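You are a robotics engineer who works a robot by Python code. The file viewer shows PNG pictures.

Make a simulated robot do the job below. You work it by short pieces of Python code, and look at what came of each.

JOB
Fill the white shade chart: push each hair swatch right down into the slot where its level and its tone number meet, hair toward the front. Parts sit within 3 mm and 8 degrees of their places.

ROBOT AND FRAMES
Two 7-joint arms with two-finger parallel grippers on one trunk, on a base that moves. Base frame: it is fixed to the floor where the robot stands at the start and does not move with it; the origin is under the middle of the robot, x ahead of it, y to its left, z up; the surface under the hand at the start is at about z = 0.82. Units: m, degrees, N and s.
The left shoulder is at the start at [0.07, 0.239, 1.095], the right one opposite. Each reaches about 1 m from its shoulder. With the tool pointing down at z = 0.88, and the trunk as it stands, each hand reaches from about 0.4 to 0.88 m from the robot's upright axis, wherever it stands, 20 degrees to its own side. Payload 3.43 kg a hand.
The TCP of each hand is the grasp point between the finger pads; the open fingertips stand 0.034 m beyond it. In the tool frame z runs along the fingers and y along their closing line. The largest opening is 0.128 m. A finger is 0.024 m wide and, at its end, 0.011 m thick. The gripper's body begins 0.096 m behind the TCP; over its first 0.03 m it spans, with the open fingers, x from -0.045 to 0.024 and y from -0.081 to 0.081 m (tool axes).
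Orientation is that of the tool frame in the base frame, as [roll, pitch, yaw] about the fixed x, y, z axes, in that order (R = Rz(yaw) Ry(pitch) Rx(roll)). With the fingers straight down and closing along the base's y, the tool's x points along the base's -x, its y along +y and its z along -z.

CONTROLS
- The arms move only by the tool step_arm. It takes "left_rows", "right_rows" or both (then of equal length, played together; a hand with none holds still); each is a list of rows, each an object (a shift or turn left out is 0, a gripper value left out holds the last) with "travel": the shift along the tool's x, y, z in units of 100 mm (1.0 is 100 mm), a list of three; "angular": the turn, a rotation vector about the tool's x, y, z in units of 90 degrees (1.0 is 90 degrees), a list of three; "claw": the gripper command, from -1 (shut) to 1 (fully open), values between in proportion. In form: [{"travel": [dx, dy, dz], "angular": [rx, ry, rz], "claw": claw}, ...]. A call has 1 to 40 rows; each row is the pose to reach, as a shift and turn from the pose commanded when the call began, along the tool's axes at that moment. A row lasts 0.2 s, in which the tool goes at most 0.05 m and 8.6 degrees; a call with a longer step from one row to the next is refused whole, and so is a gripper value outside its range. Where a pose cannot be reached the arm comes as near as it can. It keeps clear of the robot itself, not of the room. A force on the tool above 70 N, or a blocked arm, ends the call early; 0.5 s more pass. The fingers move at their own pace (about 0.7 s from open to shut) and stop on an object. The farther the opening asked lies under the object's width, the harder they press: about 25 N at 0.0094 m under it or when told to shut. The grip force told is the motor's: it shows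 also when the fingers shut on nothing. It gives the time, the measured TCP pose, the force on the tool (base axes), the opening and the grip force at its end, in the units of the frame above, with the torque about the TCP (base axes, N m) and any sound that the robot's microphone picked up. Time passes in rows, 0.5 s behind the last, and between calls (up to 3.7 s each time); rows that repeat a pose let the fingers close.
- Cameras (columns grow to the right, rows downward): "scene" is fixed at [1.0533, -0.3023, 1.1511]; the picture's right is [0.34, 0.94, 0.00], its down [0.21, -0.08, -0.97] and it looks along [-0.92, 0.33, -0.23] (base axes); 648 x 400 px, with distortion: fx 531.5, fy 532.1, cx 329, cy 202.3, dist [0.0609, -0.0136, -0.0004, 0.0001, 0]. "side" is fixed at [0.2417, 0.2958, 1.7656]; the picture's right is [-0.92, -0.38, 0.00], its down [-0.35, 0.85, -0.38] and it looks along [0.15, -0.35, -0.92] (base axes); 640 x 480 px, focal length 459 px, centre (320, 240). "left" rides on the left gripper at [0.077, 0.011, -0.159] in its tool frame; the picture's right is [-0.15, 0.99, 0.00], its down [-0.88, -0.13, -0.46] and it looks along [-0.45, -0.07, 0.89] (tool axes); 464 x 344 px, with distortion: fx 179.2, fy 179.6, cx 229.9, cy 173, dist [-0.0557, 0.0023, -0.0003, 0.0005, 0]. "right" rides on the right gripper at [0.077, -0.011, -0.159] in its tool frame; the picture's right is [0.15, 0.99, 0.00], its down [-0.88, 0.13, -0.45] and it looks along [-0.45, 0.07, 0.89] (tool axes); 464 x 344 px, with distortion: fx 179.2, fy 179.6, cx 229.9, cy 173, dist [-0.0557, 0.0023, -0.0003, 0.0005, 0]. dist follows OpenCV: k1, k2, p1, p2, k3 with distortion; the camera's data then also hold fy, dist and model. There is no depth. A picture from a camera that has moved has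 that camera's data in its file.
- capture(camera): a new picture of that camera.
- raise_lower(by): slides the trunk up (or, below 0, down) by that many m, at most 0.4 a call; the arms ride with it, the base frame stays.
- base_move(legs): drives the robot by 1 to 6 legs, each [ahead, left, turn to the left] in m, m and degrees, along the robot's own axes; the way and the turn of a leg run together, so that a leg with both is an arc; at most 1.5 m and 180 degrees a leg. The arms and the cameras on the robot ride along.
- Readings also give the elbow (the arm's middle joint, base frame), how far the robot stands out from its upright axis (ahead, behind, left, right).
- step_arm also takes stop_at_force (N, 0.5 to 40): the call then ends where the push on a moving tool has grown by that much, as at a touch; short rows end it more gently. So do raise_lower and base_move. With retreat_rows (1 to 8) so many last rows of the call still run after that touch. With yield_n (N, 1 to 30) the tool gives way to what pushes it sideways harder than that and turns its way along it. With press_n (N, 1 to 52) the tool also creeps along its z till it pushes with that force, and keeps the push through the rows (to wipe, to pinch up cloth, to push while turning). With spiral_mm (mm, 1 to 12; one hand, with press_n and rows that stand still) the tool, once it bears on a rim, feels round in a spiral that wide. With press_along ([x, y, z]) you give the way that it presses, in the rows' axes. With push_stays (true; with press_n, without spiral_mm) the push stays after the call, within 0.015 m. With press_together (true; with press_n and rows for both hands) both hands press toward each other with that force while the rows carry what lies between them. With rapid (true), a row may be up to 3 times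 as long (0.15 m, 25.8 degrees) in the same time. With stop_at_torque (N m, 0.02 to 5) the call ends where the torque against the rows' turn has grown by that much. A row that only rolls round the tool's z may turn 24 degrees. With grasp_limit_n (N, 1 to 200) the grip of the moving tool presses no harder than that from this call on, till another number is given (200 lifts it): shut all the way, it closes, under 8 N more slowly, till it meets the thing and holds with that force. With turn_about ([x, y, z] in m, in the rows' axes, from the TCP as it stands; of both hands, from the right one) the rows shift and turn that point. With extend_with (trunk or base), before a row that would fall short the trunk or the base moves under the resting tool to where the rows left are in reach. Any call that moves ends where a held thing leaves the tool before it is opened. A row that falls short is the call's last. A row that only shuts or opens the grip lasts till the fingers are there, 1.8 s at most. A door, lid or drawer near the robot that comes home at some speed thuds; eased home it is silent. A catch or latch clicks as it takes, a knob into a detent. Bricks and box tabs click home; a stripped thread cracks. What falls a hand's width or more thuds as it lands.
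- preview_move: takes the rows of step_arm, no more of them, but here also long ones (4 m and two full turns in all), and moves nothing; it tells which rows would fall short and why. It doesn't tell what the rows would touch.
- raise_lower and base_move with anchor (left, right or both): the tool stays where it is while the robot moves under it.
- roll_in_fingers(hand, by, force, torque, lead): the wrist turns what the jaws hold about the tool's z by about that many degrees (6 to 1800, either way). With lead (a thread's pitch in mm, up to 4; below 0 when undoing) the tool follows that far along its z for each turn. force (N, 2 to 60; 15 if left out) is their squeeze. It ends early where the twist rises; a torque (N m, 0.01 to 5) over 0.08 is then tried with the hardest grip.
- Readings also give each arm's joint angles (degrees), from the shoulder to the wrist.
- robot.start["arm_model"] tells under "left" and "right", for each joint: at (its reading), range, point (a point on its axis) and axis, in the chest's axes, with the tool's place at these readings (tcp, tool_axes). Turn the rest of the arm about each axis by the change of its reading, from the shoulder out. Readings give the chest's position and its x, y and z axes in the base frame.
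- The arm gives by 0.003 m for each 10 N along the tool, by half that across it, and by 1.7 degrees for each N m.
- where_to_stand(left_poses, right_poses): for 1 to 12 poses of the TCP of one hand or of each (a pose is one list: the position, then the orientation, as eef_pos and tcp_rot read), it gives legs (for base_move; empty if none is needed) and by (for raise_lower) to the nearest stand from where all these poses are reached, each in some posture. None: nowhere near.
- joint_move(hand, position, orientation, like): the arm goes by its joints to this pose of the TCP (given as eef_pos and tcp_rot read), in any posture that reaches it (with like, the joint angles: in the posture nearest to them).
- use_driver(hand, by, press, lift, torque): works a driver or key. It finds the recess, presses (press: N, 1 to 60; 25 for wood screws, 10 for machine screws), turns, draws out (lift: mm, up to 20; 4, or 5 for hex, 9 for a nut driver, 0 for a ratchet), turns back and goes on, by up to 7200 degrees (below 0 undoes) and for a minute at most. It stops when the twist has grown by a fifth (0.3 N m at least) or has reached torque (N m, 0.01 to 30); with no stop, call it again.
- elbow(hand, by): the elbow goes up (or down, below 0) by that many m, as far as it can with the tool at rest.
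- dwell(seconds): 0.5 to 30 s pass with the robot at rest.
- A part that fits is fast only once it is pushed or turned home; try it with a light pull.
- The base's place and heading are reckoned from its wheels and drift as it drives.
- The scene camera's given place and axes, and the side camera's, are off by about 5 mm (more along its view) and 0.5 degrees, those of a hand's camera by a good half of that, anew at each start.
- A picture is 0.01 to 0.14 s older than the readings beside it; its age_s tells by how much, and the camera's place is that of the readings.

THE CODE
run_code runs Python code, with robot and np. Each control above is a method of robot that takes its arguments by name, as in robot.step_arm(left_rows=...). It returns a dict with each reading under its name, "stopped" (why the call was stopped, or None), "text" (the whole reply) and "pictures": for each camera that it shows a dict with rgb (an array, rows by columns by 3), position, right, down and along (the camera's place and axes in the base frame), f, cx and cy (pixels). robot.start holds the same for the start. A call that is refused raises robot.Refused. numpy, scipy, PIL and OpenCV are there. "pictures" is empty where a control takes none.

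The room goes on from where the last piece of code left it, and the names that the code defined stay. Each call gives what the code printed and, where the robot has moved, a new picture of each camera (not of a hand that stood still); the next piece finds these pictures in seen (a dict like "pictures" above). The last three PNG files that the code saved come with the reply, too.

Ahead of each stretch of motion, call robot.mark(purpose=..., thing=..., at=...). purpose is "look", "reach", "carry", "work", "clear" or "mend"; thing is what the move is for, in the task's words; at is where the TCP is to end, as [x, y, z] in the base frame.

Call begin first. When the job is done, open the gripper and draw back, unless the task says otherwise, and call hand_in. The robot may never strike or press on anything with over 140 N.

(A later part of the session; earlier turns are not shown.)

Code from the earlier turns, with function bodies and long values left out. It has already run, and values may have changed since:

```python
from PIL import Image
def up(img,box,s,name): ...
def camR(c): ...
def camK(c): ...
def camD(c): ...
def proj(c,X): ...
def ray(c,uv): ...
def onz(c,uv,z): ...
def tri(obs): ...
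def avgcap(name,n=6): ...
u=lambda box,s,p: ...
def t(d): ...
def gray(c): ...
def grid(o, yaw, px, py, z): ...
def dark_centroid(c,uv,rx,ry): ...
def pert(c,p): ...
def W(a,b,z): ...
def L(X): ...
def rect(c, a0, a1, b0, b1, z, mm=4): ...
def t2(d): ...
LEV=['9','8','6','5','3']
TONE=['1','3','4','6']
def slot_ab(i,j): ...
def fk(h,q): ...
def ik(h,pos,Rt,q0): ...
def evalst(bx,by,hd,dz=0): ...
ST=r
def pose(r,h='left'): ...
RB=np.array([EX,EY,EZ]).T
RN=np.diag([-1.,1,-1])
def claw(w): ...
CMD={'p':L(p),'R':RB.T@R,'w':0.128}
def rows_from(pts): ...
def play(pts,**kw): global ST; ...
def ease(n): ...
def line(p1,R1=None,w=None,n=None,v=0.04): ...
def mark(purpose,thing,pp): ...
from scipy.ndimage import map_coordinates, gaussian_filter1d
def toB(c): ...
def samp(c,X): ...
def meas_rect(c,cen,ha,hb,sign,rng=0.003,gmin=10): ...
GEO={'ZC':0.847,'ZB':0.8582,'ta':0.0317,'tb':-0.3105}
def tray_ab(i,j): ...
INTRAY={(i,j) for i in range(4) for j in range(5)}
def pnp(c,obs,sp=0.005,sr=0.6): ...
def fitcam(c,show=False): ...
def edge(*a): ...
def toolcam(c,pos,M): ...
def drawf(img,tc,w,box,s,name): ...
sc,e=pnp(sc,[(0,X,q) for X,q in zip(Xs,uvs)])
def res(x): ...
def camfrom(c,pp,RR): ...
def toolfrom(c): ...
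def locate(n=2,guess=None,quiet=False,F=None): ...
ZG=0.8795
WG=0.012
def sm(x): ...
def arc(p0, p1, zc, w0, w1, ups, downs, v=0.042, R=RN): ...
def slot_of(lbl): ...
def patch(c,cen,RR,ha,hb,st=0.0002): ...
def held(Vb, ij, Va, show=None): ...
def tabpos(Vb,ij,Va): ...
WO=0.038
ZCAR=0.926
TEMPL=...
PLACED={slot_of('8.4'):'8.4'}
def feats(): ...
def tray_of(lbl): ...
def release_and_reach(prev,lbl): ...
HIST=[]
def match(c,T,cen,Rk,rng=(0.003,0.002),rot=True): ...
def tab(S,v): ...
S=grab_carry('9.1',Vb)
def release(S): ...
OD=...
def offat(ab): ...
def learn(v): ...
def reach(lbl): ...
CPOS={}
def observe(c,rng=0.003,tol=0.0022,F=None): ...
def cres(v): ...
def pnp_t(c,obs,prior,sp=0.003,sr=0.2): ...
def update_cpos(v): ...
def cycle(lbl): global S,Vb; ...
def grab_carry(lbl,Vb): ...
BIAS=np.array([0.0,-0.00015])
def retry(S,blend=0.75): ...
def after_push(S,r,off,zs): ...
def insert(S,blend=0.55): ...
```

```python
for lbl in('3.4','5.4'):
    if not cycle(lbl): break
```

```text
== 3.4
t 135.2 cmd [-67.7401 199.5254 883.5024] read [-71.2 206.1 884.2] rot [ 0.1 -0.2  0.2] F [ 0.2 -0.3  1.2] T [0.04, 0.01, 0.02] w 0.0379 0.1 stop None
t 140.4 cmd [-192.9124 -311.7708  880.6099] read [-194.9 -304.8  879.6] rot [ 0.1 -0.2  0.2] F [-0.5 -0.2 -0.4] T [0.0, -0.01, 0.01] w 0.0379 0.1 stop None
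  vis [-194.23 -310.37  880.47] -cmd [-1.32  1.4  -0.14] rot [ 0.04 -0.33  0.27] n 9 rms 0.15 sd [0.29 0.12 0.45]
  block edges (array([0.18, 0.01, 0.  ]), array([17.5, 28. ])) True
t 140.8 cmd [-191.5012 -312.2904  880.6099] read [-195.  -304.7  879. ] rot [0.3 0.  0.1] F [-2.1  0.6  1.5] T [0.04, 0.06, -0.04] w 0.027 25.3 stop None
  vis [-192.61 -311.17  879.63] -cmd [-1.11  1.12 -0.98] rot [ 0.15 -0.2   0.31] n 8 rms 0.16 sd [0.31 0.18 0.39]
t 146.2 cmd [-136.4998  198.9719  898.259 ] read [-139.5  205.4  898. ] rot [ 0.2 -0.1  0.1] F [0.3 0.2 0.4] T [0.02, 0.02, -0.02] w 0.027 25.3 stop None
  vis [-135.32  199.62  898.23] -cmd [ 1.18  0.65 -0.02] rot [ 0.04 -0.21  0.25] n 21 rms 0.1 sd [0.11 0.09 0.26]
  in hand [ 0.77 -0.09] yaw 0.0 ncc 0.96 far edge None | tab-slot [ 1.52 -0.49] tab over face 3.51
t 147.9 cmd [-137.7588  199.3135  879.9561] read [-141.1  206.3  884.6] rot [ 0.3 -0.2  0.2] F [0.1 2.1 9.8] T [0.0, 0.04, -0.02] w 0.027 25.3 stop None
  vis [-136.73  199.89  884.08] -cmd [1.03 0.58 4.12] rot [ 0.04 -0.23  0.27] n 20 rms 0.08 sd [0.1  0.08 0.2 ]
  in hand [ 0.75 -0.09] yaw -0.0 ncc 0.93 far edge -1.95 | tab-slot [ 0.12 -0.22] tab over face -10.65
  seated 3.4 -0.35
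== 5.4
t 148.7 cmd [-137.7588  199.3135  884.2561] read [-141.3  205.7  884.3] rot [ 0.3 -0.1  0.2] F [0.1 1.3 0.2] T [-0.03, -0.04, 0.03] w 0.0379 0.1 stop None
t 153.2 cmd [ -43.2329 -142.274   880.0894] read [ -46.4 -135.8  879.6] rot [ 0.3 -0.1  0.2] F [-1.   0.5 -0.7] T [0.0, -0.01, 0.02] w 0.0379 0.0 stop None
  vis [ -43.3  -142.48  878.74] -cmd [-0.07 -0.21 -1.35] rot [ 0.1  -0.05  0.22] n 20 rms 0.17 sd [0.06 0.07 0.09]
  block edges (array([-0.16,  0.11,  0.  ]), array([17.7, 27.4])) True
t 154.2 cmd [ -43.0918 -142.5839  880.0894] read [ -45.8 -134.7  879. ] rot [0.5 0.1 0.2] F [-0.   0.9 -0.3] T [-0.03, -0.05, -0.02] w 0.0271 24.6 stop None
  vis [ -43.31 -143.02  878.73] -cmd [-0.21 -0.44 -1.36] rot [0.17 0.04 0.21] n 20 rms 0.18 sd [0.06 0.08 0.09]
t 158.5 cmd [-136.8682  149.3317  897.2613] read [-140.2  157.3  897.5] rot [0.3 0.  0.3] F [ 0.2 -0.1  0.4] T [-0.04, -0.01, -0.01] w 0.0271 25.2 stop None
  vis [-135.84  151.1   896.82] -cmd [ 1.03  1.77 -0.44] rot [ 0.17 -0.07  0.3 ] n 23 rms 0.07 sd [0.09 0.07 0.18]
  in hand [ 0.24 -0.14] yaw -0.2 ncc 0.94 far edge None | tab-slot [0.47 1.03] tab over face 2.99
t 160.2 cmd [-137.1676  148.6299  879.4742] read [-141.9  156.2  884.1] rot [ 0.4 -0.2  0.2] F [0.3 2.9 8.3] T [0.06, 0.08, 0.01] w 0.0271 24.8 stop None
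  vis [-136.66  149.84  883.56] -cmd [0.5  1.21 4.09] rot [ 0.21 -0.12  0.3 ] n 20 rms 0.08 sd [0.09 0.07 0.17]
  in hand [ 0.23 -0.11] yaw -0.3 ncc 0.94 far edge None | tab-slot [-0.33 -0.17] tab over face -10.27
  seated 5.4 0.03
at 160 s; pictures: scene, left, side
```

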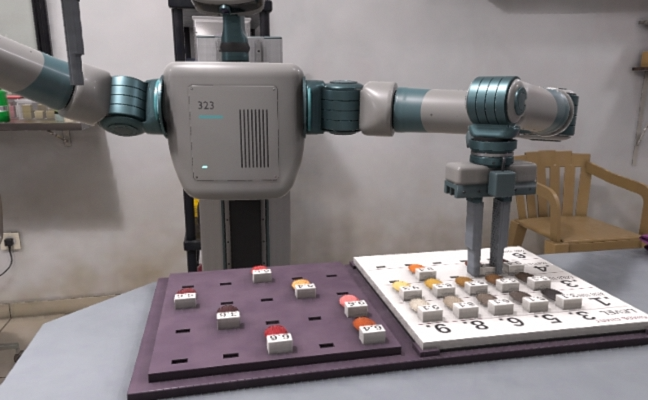

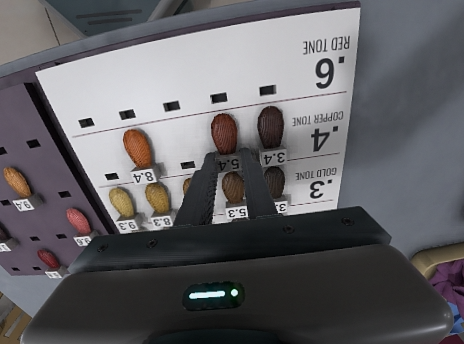

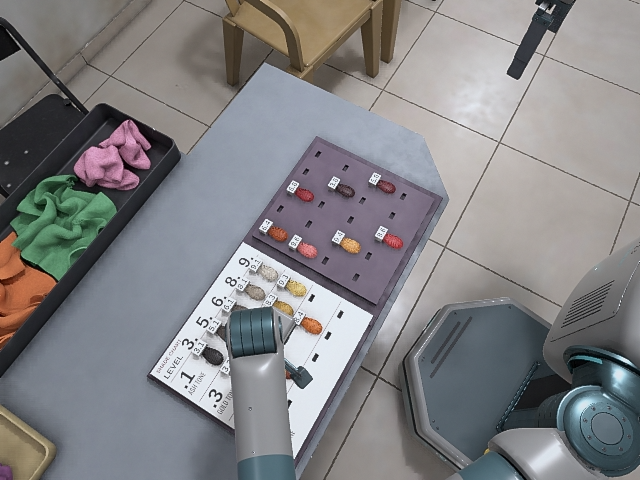

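```python
for lbl in('6.4','9.4','3.6'):
    if not cycle(lbl): break
```

```text
== 6.4
t 161.0 cmd [-137.1676  148.6299  883.7742] read [-140.9  155.2  883.8] rot [-0.1  0.1  0.2] F [-1.2  0.3 -1.1] T [-0.05, 0.03, 0.05] w 0.0381 0.1 stop None
t 164.4 cmd [ 31.5615 -86.3414 879.7759] read [ 26.7 -79.9 880.4] rot [-0.   0.1  0.2] F [ 0.7 -0.   0.5] T [0.01, -0.03, 0.05] w 0.0381 0.1 stop None
  vis [ 30.71 -87.37 879.63] -cmd [-0.85 -1.03 -0.15] rot [-0.24  0.17  0.22] n 18 rms 0.18 sd [0.06 0.09 0.13]
  block edges (array([-0.52, -0.06,  0.  ]), array([18. , 27.7])) True
t 165.4 cmd [ 32.3358 -85.9275 879.7759] read [ 29.2 -78.8 880.5] rot [-0.1 -0.3  0.3] F [-1.2  0.5  0.8] T [-0.03, -0.01, 0.0] w 0.0273 25.2 stop None
  vis [ 31.55 -87.21 879.95] -cmd [-0.78 -1.28  0.17] rot [-0.33 -0.16  0.23] n 17 rms 0.14 sd [0.06 0.1  0.12]
t 168.6 cmd [-136.8363   99.1913  898.6123] read [-139.8  107.2  899.5] rot [-0.   0.1  0.4] F [-0.4 -0.1  0.3] T [-0.01, -0.05, -0.01] w 0.0273 25.1 stop None
  vis [-136.23  100.39  898.78] -cmd [0.61 1.2  0.16] rot [-0.05 -0.02  0.3 ] n 24 rms 0.08 sd [0.08 0.07 0.12]
  in hand [ 0.3  -0.36] yaw -0.1 ncc 0.91 far edge None | tab-slot [0.   0.14] tab over face 3.73
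t 170.4 cmd [-136.8127   99.1203  880.084 ] read [-140.3  106.3  885.3] rot [-0.1 -0.   0.5] F [-0.7  2.9 12.1] T [-0.01, 0.07, 0.03] w 0.027 25.4 stop None
  vis [-136.7    99.91  884.87] -cmd [0.12 0.79 4.79] rot [-0.14 -0.11  0.42] n 23 rms 0.09 sd [0.07 0.06 0.12]
  in hand [ 0.28 -0.23] yaw -0.1 ncc 0.93 far edge None | tab-slot [-0.4  -0.29] tab over face -10.17
  seated 6.4 0.13
== 9.4
t 171.2 cmd [-136.8127   99.1203  884.384 ] read [-142.3  105.7  886.8] rot [-0.1  0.1  0.4] F [-0.3 -0.1  0.6] T [0.01, -0.01, -0.02] w 0.0378 0.0 stop None
t 174.8 cmd [-118.0478 -142.8052  880.3583] read [-122.7 -137.1  880.6] rot [-0.   0.1  0.4] F [ 0.1 -0.2 -0.2] T [-0.04, -0.02, -0.01] w 0.0378 0.1 stop None
  vis [-118.56 -143.82  879.32] -cmd [-0.51 -1.01 -1.03] rot [-0.04  0.19  0.35] n 19 rms 0.16 sd [0.07 0.08 0.1 ]
  block edges (array([-0.13,  0.1 ,  0.  ]), array([17.6, 28.2])) True
t 175.3 cmd [-117.6201 -141.7864  880.3583] read [-121.4 -135.2  879.8] rot [-0.   0.1  0.4] F [-0.5 -0.9  1.9] T [-0.06, 0.05, -0.01] w 0.0269 25.1 stop None
  vis [-118.29 -142.07  879.07] -cmd [-0.67 -0.29 -1.29] rot [-0.1   0.22  0.31] n 18 rms 0.16 sd [0.07 0.08 0.09]
t 178.1 cmd [-136.5465   -0.3684  897.7905] read [-139.6    6.3  896.9] rot [-0.   0.1  0.4] F [-0.1 -0.4 -0.7] T [-0.02, -0.04, -0.02] w 0.0268 24.4 stop None
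  vis [-136.06   -0.2   896.26] -cmd [ 0.48  0.17 -1.53] rot [-0.05  0.15  0.37] n 26 rms 0.13 sd [0.07 0.09 0.09]
  in hand [ 0.26 -0.15] yaw -0.2 ncc 0.91 far edge -0.48 | tab-slot [ 0.17 -0.34] tab over face 2.1
t 179.9 cmd [-136.6287   -0.1758  880.8913] read [-139.7    5.4  884.2] rot [0.  0.  0.4] F [3.7 0.3 9.5] T [0.06, 0.01, 0.0] w 0.0268 24.7 stop None
  vis [-136.44    0.02  884.  ] -cmd [0.19 0.19 3.11] rot [-0.07  0.02  0.38] n 26 rms 0.12 sd [0.06 0.07 0.08]
  in hand [ 0.27 -0.14] yaw -0.2 ncc 0.95 far edge -2.01 | tab-slot [-0.09 -0.14] tab over face -10.16
  seated 9.4 0.14
== 3.6
t 180.6 cmd [-136.6287   -0.1758  885.1913] read [-140.     7.8  884.4] rot [-0.   0.1  0.4] F [-0.3  0.4  0.4] T [0.03, 0.0, -0.01] w 0.0379 0.1 stop None
t 184.0 cmd [ -42.6335 -254.1893  880.2999] read [ -44.9 -248.2  878.7] rot [0.1 0.1 0.4] F [-0.3  0.1 -0.7] T [-0.03, 0.0, 0.0] w 0.0379 0.0 stop None
  vis [ -43.41 -254.86  879.62] -cmd [-0.77 -0.67 -0.68] rot [0.05 0.03 0.37] n 13 rms 0.1 sd [0.1  0.1  0.19]
  block edges (array([-0.12,  0.12,  0.  ]), array([17.7, 28. ])) True
t 185.0 cmd [ -42.3521 -254.1095  880.2999] read [ -44.6 -247.7  878.5] rot [0.3 0.2 0.4] F [ 0.1 -0.3  1. ] T [0.02, 0.0, -0.03] w 0.0271 25.0 stop None
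  vis [ -43.23 -254.23  879.6 ] -cmd [-0.88 -0.12 -0.7 ] rot [0.1  0.07 0.38] n 12 rms 0.1 sd [0.11 0.11 0.18]
t 190.0 cmd [-204.9956  199.0006  898.0196] read [-208.   206.2  897.2] rot [ 0.1 -0.2  0.3] F [ 0.7 -0.1  0.2] T [0.03, 0.03, 0.0] w 0.0271 25.4 stop None
  vis [-203.88  200.23  897.42] -cmd [ 1.12  1.23 -0.6 ] rot [-0.1  -0.14  0.37] n 17 rms 0.1 sd [0.2  0.14 0.34]
  in hand [ 0.35 -0.1 ] yaw -0.1 ncc 0.97 far edge None | tab-slot [0.62 0.01] tab over face 2.72
t 191.8 cmd [-205.5075  198.9943  880.4983] read [-208.5  205.9  883.6] rot [ 0.2 -0.3  0.3] F [0.1 2.2 8.6] T [0.07, 0.07, -0.05] w 0.0271 24.7 stop None
  vis [-204.59  200.02  884.08] -cmd [0.92 1.03 3.59] rot [-0.02 -0.21  0.4 ] n 14 rms 0.1 sd [0.21 0.17 0.33]
  in hand [ 0.35 -0.09] yaw -0.2 ncc 0.95 far edge None | tab-slot [-0.05 -0.13] tab over face -10.61
  seated 3.6 -0.31
at 192 s; pictures: scene, left, side
```

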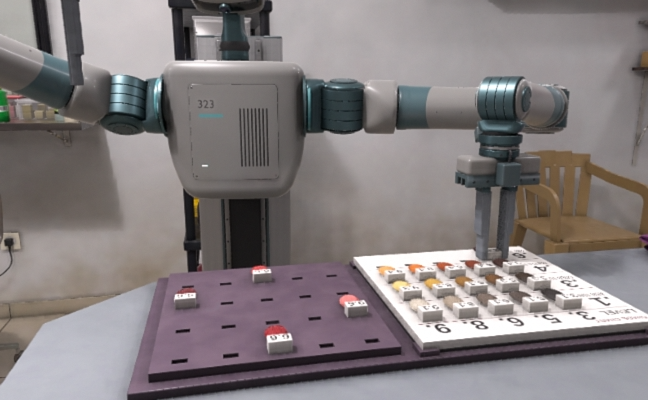

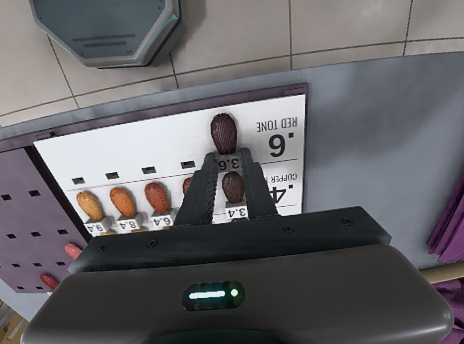

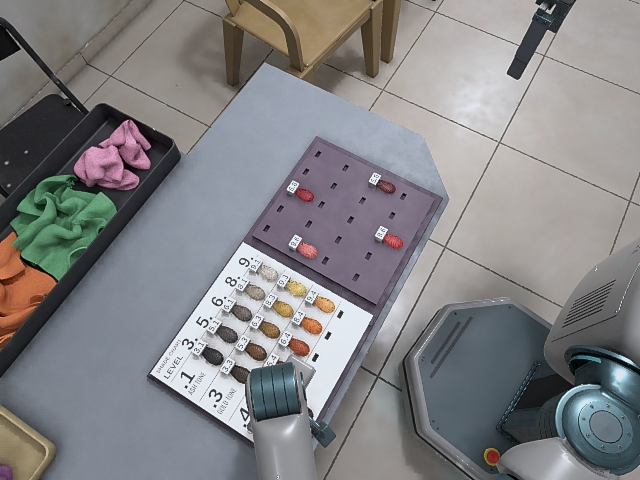

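```python
for lbl in('5.6','6.6'):
    if not cycle(lbl): break
```

```text
== 5.6
t 192.6 cmd [-205.5075  198.9943  884.7983] read [-208.4  206.2  883.7] rot [ 0.2 -0.2  0.3] F [ 0.1  0.2 -0.1] T [-0.01, 0.01, -0.03] w 0.0379 0.1 stop None
t 198.0 cmd [-117.5102 -311.1514  880.0858] read [-122.3 -304.   878.5] rot [ 0.2 -0.2  0.3] F [ 0.2 -0.3  0.6] T [-0.03, 0.0, 0.02] w 0.0379 0.0 stop None
  vis [-119.62 -310.47  878.58] -cmd [-2.11  0.68 -1.51] rot [ 0.07 -0.28  0.34] n 14 rms 0.09 sd [0.12 0.08 0.22]
  block edges (array([-0.05,  0.05,  0.  ]), array([17.6, 27.9])) True
t 198.5 cmd [-115.94   -311.5299  880.0858] read [-121.1 -304.6  878.6] rot [ 0.4 -0.1  0.2] F [-2.3  0.7 -0.7] T [-0.01, 0.1, 0.0] w 0.0269 25.3 stop None
  vis [-118.53 -311.51  878.4 ] -cmd [-2.59  0.02 -1.68] rot [ 0.19 -0.14  0.26] n 13 rms 0.11 sd [0.13 0.09 0.25]
t 203.8 cmd [-204.9602  149.0594  897.2148] read [-206.9  154.9  896.8] rot [ 0.2 -0.1  0.2] F [-0.2 -0.  -0.3] T [0.0, -0.01, 0.04] w 0.0269 24.9 stop None
  vis [-203.68  149.18  897.03] -cmd [ 1.28  0.12 -0.19] rot [ 0.06 -0.11  0.39] n 16 rms 0.08 sd [0.2  0.15 0.36]
  in hand [ 1.11 -0.16] yaw 0.1 ncc 0.92 far edge None | tab-slot [ 1.45 -1.01] tab over face 3.53
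t 205.5 cmd [-206.1858  149.7033  878.8874] read [-207.9  155.   882.9] rot [ 0.2 -0.2  0.2] F [ 0.1 -0.2 11. ] T [0.03, 0.11, 0.01] w 0.0269 24.9 stop None
  vis [-205.46  149.99  882.91] -cmd [0.72 0.29 4.02] rot [ 0.04 -0.17  0.38] n 15 rms 0.1 sd [0.2  0.14 0.32]
  in hand [ 1.11 -0.14] yaw 0.1 ncc 0.93 far edge None | tab-slot [-0.28 -0.18] tab over face -10.59
  seated 5.6 -0.3
== 6.6
t 206.6 cmd [-206.1858  149.7033  883.1874] read [-208.   155.3  882.6] rot [ 0.2 -0.1  0.3] F [ 0.9 -0.8  0.3] T [0.0, 0.0, -0.01] w 0.038 0.1 stop None
t 211.5 cmd [  32.4461 -197.8453  880.1175] read [  28.9 -190.1  879.3] rot [ 0.3 -0.1  0.2] F [1.  0.6 0.1] T [0.01, 0.03, -0.01] w 0.038 0.0 stop None
  vis [  31.3  -197.98  879.11] -cmd [-1.15 -0.14 -1.  ] rot [-0.11 -0.22  0.26] n 13 rms 0.15 sd [0.1  0.1  0.19]
  block edges (array([-0.31,  0.09,  0.  ]), array([17.9, 27.7])) True
t 212.6 cmd [  32.8368 -198.6759  880.1175] read [  29.8 -190.7  879.5] rot [0.5 0.2 0.3] F [-0.9  0.5  0.1] T [-0.01, 0.0, 0.03] w 0.027 24.9 stop None
  vis [  32.54 -198.24  879.01] -cmd [-0.3   0.44 -1.11] rot [-0.03 -0.1   0.28] n 12 rms 0.15 sd [0.09 0.13 0.18]
t 217.4 cmd [-204.869    99.4412  897.8309] read [-209.   107.8  897.1] rot [0.3 0.1 0.5] F [-0.3 -0.2 -1. ] T [-0.03, 0.04, 0.02] w 0.027 25.3 stop None
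  vis [-203.96  101.11  897.44] -cmd [ 0.91  1.67 -0.39] rot [0.16 0.02 0.4 ] n 17 rms 0.13 sd [0.16 0.12 0.21]
  in hand [-0.74 -0.2 ] yaw -0.0 ncc 0.93 far edge None | tab-slot [-0.77  1.05] tab over face 3.33
t 219.1 cmd [-203.9754   98.7188  879.7013] read [-208.2  104.9  885.1] rot [ 0.4 -0.2  0.4] F [ 0.5  2.4 11. ] T [0.07, 0.15, -0.04] w 0.027 25.3 stop None
  vis [-203.54  100.03  883.67] -cmd [0.44 1.31 3.97] rot [ 0.12 -0.18  0.32] n 16 rms 0.13 sd [0.15 0.12 0.2 ]
  in hand [-0.74 -0.18] yaw 0.0 ncc 0.95 far edge None | tab-slot [-0.18 -0.03] tab over face -10.44
  seated 6.6 -0.14
at 219 s; pictures: scene, left, side
```

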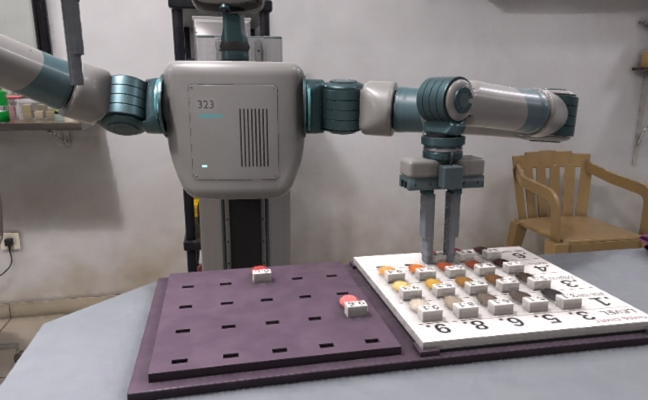

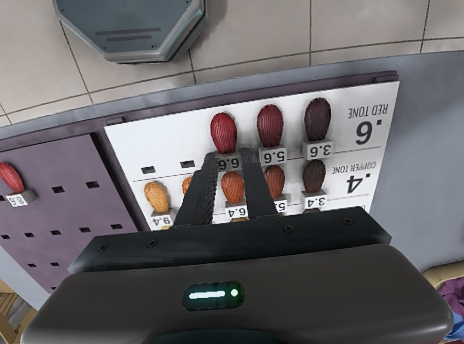

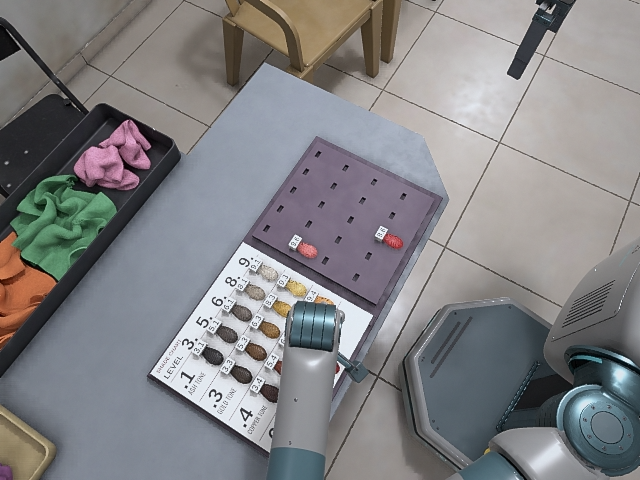

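```python
for lbl in('8.6','9.6'):
    if not cycle(lbl): break
```

```text
== 8.6
t 219.8 cmd [-203.9754   98.7188  884.0013] read [-208.2  105.   882.8] rot [0.3 0.1 0.3] F [-0.1  0.5 -0.4] T [-0.02, -0.01, 0.0] w 0.0378 0.0 stop None
t 224.1 cmd [-192.5886 -199.4161  880.5494] read [-194.4 -192.3  880.8] rot [ 0.3 -0.2  0.4] F [0.6 0.4 0.9] T [0.01, 0.01, -0.05] w 0.0378 0.2 stop None
  vis [-192.77 -198.54  880.59] -cmd [-0.19  0.87  0.04] rot [0.21 0.14 0.3 ] n 13 rms 0.14 sd [0.12 0.11 0.16]
  block edges (array([-0.03,  0.09,  0.  ]), array([17.5, 27.8])) True
t 224.8 cmd [-192.8435 -199.6774  880.5494] read [-196.  -191.8  879.8] rot [0.1 0.1 0.1] F [ 0.4 -0.8  2.7] T [0.01, -0.03, 0.0] w 0.0271 24.8 stop None
  vis [-192.84 -199.04  879.73] -cmd [ 0.01  0.64 -0.82] rot [-0.01  0.17  0.31] n 11 rms 0.15 sd [0.14 0.14 0.17]
t 228.6 cmd [-204.7103   49.3226  898.6125] read [-208.2   57.   897.3] rot [ 0.2 -0.1  0.4] F [-0.7 -0.3  0.7] T [-0.04, 0.02, -0.01] w 0.0271 25.2 stop None
  vis [-204.02   51.76  897.19] -cmd [ 0.69  2.44 -1.42] rot [ 0.03 -0.13  0.33] n 17 rms 0.12 sd [0.14 0.12 0.17]
  in hand [-0.22 -0.17] yaw -0.2 ncc 0.94 far edge None | tab-slot [-0.06  1.63] tab over face 2.36
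t 230.9 cmd [-204.549    48.259   881.4494] read [-206.3   56.1  884.9] rot [0.4 0.  0.3] F [0.9 3.  1.1] T [0.14, 0.01, -0.02] w 0.0271 24.9 stop stopped in row 7 (left hand): the force on the tool changed by as much as was asked; the commanded pose now lies on the row's line, as far along as the tool got
  vis [-203.76   49.75  884.42] -cmd [0.78 1.49 2.97] rot [ 0.2  -0.13  0.34] n 17 rms 0.13 sd [0.13 0.12 0.15]
  in hand [-0.2  -0.16] yaw -0.2 ncc 0.95 far edge -0.79 | tab-slot [ 0.21 -0.24] tab over face -10.41
  seated 8.6 -0.11
== 9.6
t 231.5 cmd [-204.549    48.259   885.7494] read [-205.9   53.4  885. ] rot [0.4 0.1 0.3] F [-0.2  0.1  0.5] T [0.01, 0.01, -0.03] w 0.0381 0.1 stop None
t 235.4 cmd [-43.1334 -86.4619 880.104 ] read [-46.9 -79.4 879.2] rot [0.4 0.1 0.3] F [-0.2 -0.8  1. ] T [0.01, -0.01, 0.0] w 0.0381 0.0 stop None
  vis [-42.74 -86.57 879.06] -cmd [ 0.39 -0.11 -1.05] rot [ 0.22 -0.06  0.3 ] n 24 rms 0.13 sd [0.06 0.08 0.07]
  block edges (array([-0.33,  0.04,  0.  ]), array([17.7, 27.4])) True
t 236.1 cmd [-43.7207 -86.7506 880.104 ] read [-47.8 -79.3 879.4] rot [0.1 0.2 0.3] F [-0.6 -0.9  1.6] T [-0.01, -0.02, 0.02] w 0.0269 25.0 stop None
  vis [-43.94 -86.19 879.27] -cmd [-0.22  0.56 -0.84] rot [-0.23  0.13  0.3 ] n 24 rms 0.12 sd [0.06 0.08 0.07]
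t 239.4 cmd [-204.6342   -0.8653  898.5564] read [-206.8    5.6  898.5] rot [0.1 0.2 0.3] F [0.  0.5 0.1] T [0.04, 0.0, 0.01] w 0.0269 25.2 stop None
  vis [-203.94   -0.14  898.12] -cmd [ 0.69  0.73 -0.43] rot [-0.23  0.01  0.33] n 17 rms 0.09 sd [0.12 0.15 0.12]
  in hand [ 0.24 -0.13] yaw -0.4 ncc 0.94 far edge -0.3 | tab-slot [ 0.34 -0.34] tab over face 3.76
t 241.2 cmd [-204.8413   -0.6477  879.9997] read [-207.9    5.6  884.5] rot [0.1 0.1 0.3] F [-0.2 -0.2 12.4] T [0.06, 0.08, 0.02] w 0.0269 24.9 stop None
  vis [-204.38    0.59  884.01] -cmd [0.46 1.23 4.01] rot [-0.2  -0.1   0.33] n 17 rms 0.1 sd [0.09 0.13 0.11]
  in hand [ 0.25 -0.12] yaw -0.5 ncc 0.94 far edge None | tab-slot [0.   0.41] tab over face -10.36
  seated 9.6 -0.06
at 241 s; pictures: scene, left, side
```

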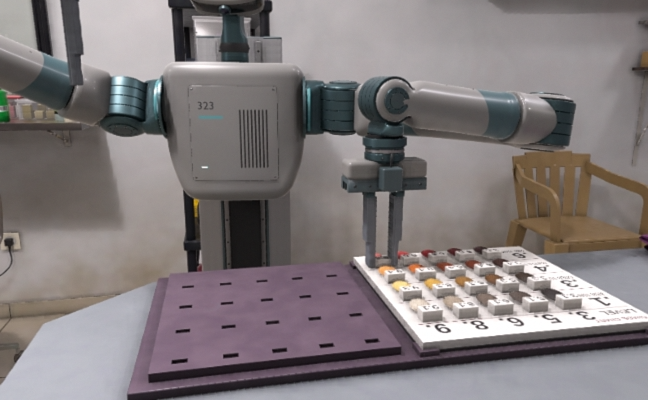

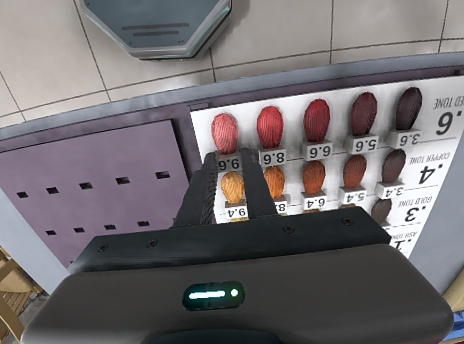

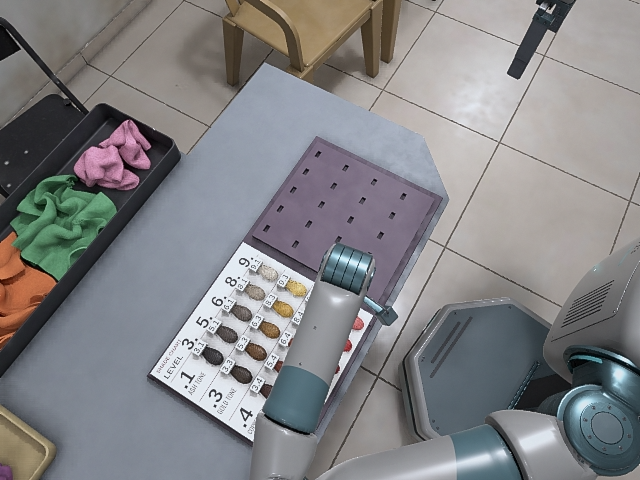

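```python
release(S)
p0=CMD['p'].copy();end=np.array([-0.085,0.06,1.03])
pts=[(p0+[0,0,0.008],RN,WO),(p0+[0,0,0.026],RN,WO)]
pa=p0+[0,0,0.026]
for s,zs_,w in((0.05,0.2,0.04),(0.2,0.42,0.07),(0.42,0.62,0.1),(0.65,0.8,0.128),(0.85,0.92,0.128),(0.96,0.98,0.128),(1,1,0.128)):
    pts.append((np.r_[pa[:2]+(end-pa)[:2]*s,pa[2]+(end-pa)[2]*zs_],RN,w))
pv=robot.preview_move(left_rows=rows_from(pts))['text'];assert 'every row' in pv,pv
mark('clear','shade chart',end)
play(pts)
v=locate(5,guess=end)
Image.fromarray(rect({**v['c'],'position':W(*v['c']['position']),'right':RB@v['c']['right'],'down':RB@v['c']['down'],'along':RB@v['c']['along']},-0.28,0.07,-0.05,0.30,0.8627,3)).save('a.png')
SF=avgcap('scene',5);up(SF['rgb'],(340,230,648,370),5,'b.png')
for k,d in sorted(cres(v).items()): print(PLACED[k],LEV[k[1]]+'.'+TONE[k[0]],np.round(d*1000,1))
```

```text
t 241.9 cmd [-204.8413   -0.6477  884.2997] read [-208.1    5.8  884.6] rot [0.1 0.2 0.3] F [-0.2  0.2 -0.3] T [-0.04, 0.02, 0.04] w 0.0376 0.0 stop None
t 244.6 cmd [ -85.   60. 1030.] read [ -88.7   66.5 1030.6] rot [ 0.  -0.1  0.4] F [-0.2  0.2  0.8] T [0.02, 0.01, 0.0] w 0.1279 0.0 stop None
  vis [ -84.78   60.74 1029.93] -cmd [ 0.22  0.74 -0.07] rot [-0.08 -0.24  0.29] n 34 rms 0.1 sd [0.27 0.19 0.21]
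8.1 8.1 [ 0.  -0.2]
9.3 9.3 [-0.3 -0.3]
8.3 8.3 [-0.5 -0.3]
6.3 6.3 [ 0.  -0.2]
5.3 5.3 [-0.4 -0. ]
3.3 3.3 [-0.4  0.4]
9.4 9.4 [-0.6 -0.5]
8.4 8.4 [-0.3  0.2]
6.4 6.4 [-0.6 -0. ]
5.4 5.4 [-0.3 -0.1]
3.4 3.4 [-0.2  0.2]
9.6 9.6 [-0.4  0.3]
8.6 8.6 [-0.2 -0.4]
6.6 6.6 [-0.5 -0. ]
5.6 5.6 [-0.6  0.2]
3.6 3.6 [-0.3  0.2]
at 245 s; pictures: scene, left, side, a.png, b.png
```

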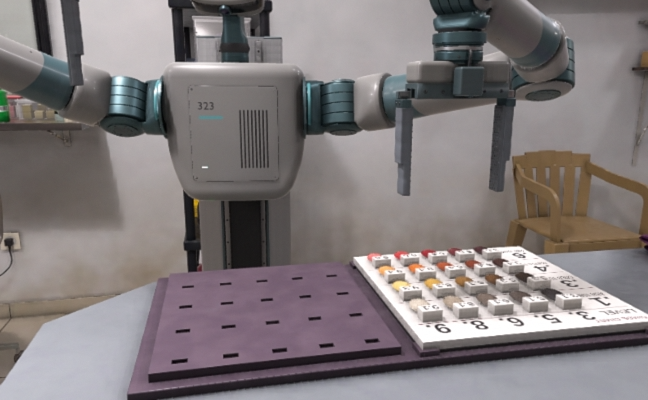

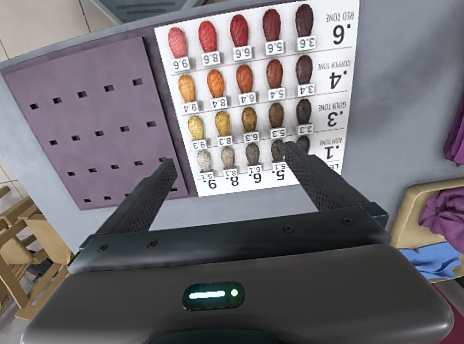

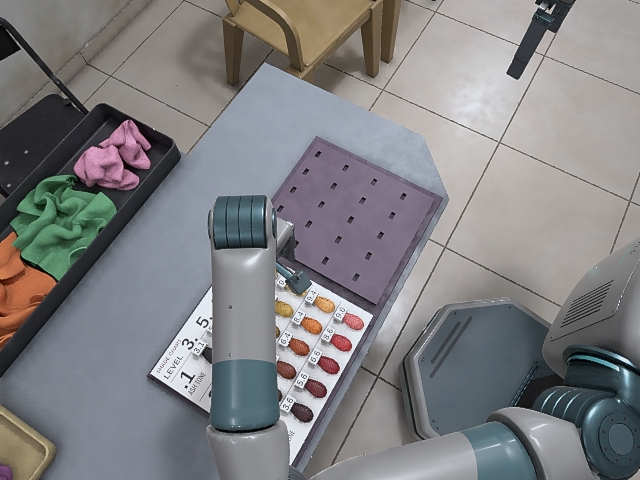

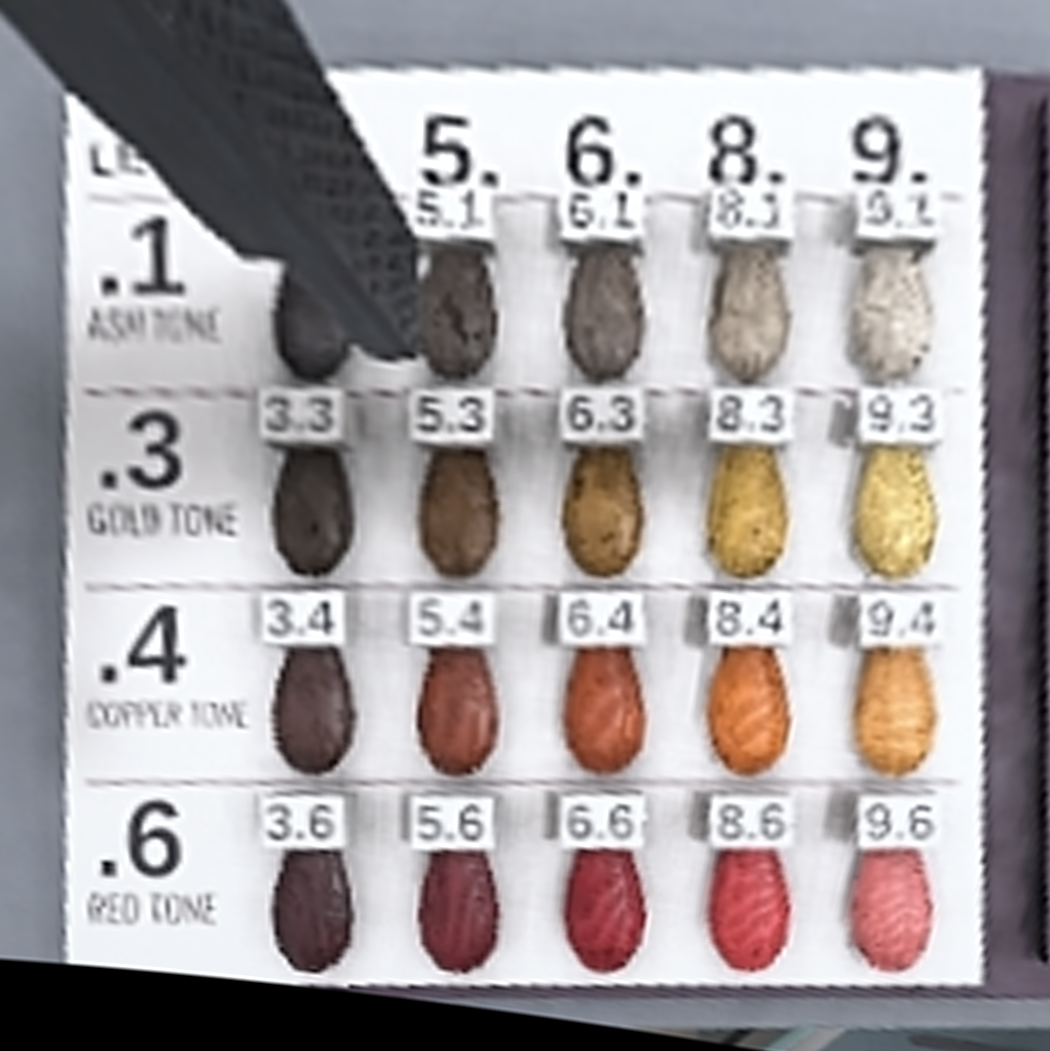

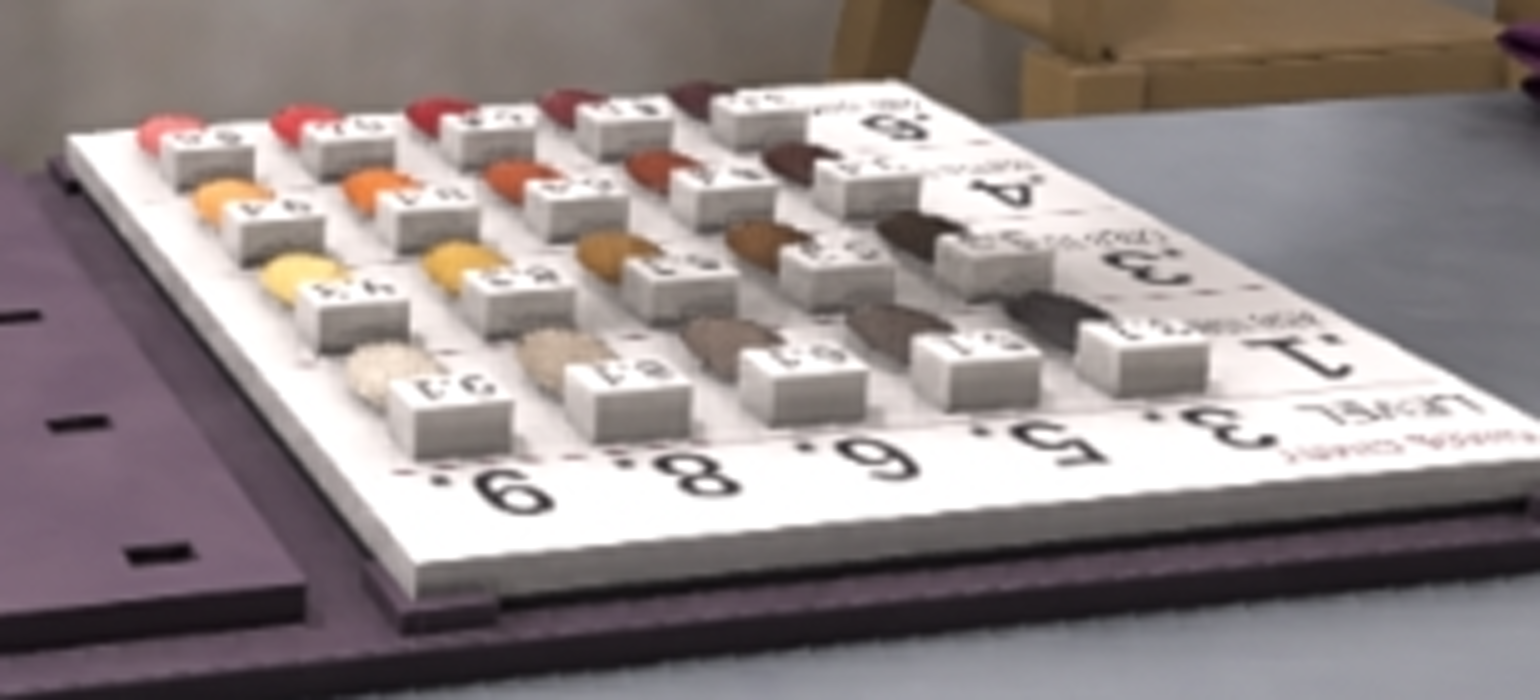

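```python
for j in range(5): print(PLACED[(0,j)],np.round(np.mean(CPOS[(0,j)],0)*1000,2) if (0,j) in CPOS else None)
s2=dict(sc);s2['rgb']=SF['rgb'];s2['g']=SF['rgb'].astype(float).mean(2);s2.pop('gs',None)
Hh=np.zeros((4,5))
for i in range(4):
    for j in range(5):
        a,b=slot_ab(i,j);zz=np.arange(0.857,0.869,0.0001);bb=np.linspace(-0.011,0.011,15)
        X=np.zeros((len(zz),15,3));X[...,0]=a+0.0087;X[...,1]=b+bb;X[...,2]=zz[:,None]
        g=gaussian_filter1d(samp(s2,X).mean(1),4,order=1);Hh[i,j]=zz[np.argmax(g)]
print(np.round((Hh-0.847)*1000,1))
```

```text
9.1 [0.03 0.08]
8.1 [ 0.03 -0.38]
6.1 [-0.41  0.24]
5.1 [-0.3   0.54]
3.1 [-0.07  0.23]
[[15.2 15.3 15.6 15.6 15.6]
 [15.6 15.5 15.4 15.5 15.6]
 [15.5 15.4 15.6 15.7 15.7]
 [15.4 15.3 15.7 15.7 15.9]]
at 245 s; pictures: none, as the robot has not moved
```

Request:
hand_in()

```text
Handed in.
```

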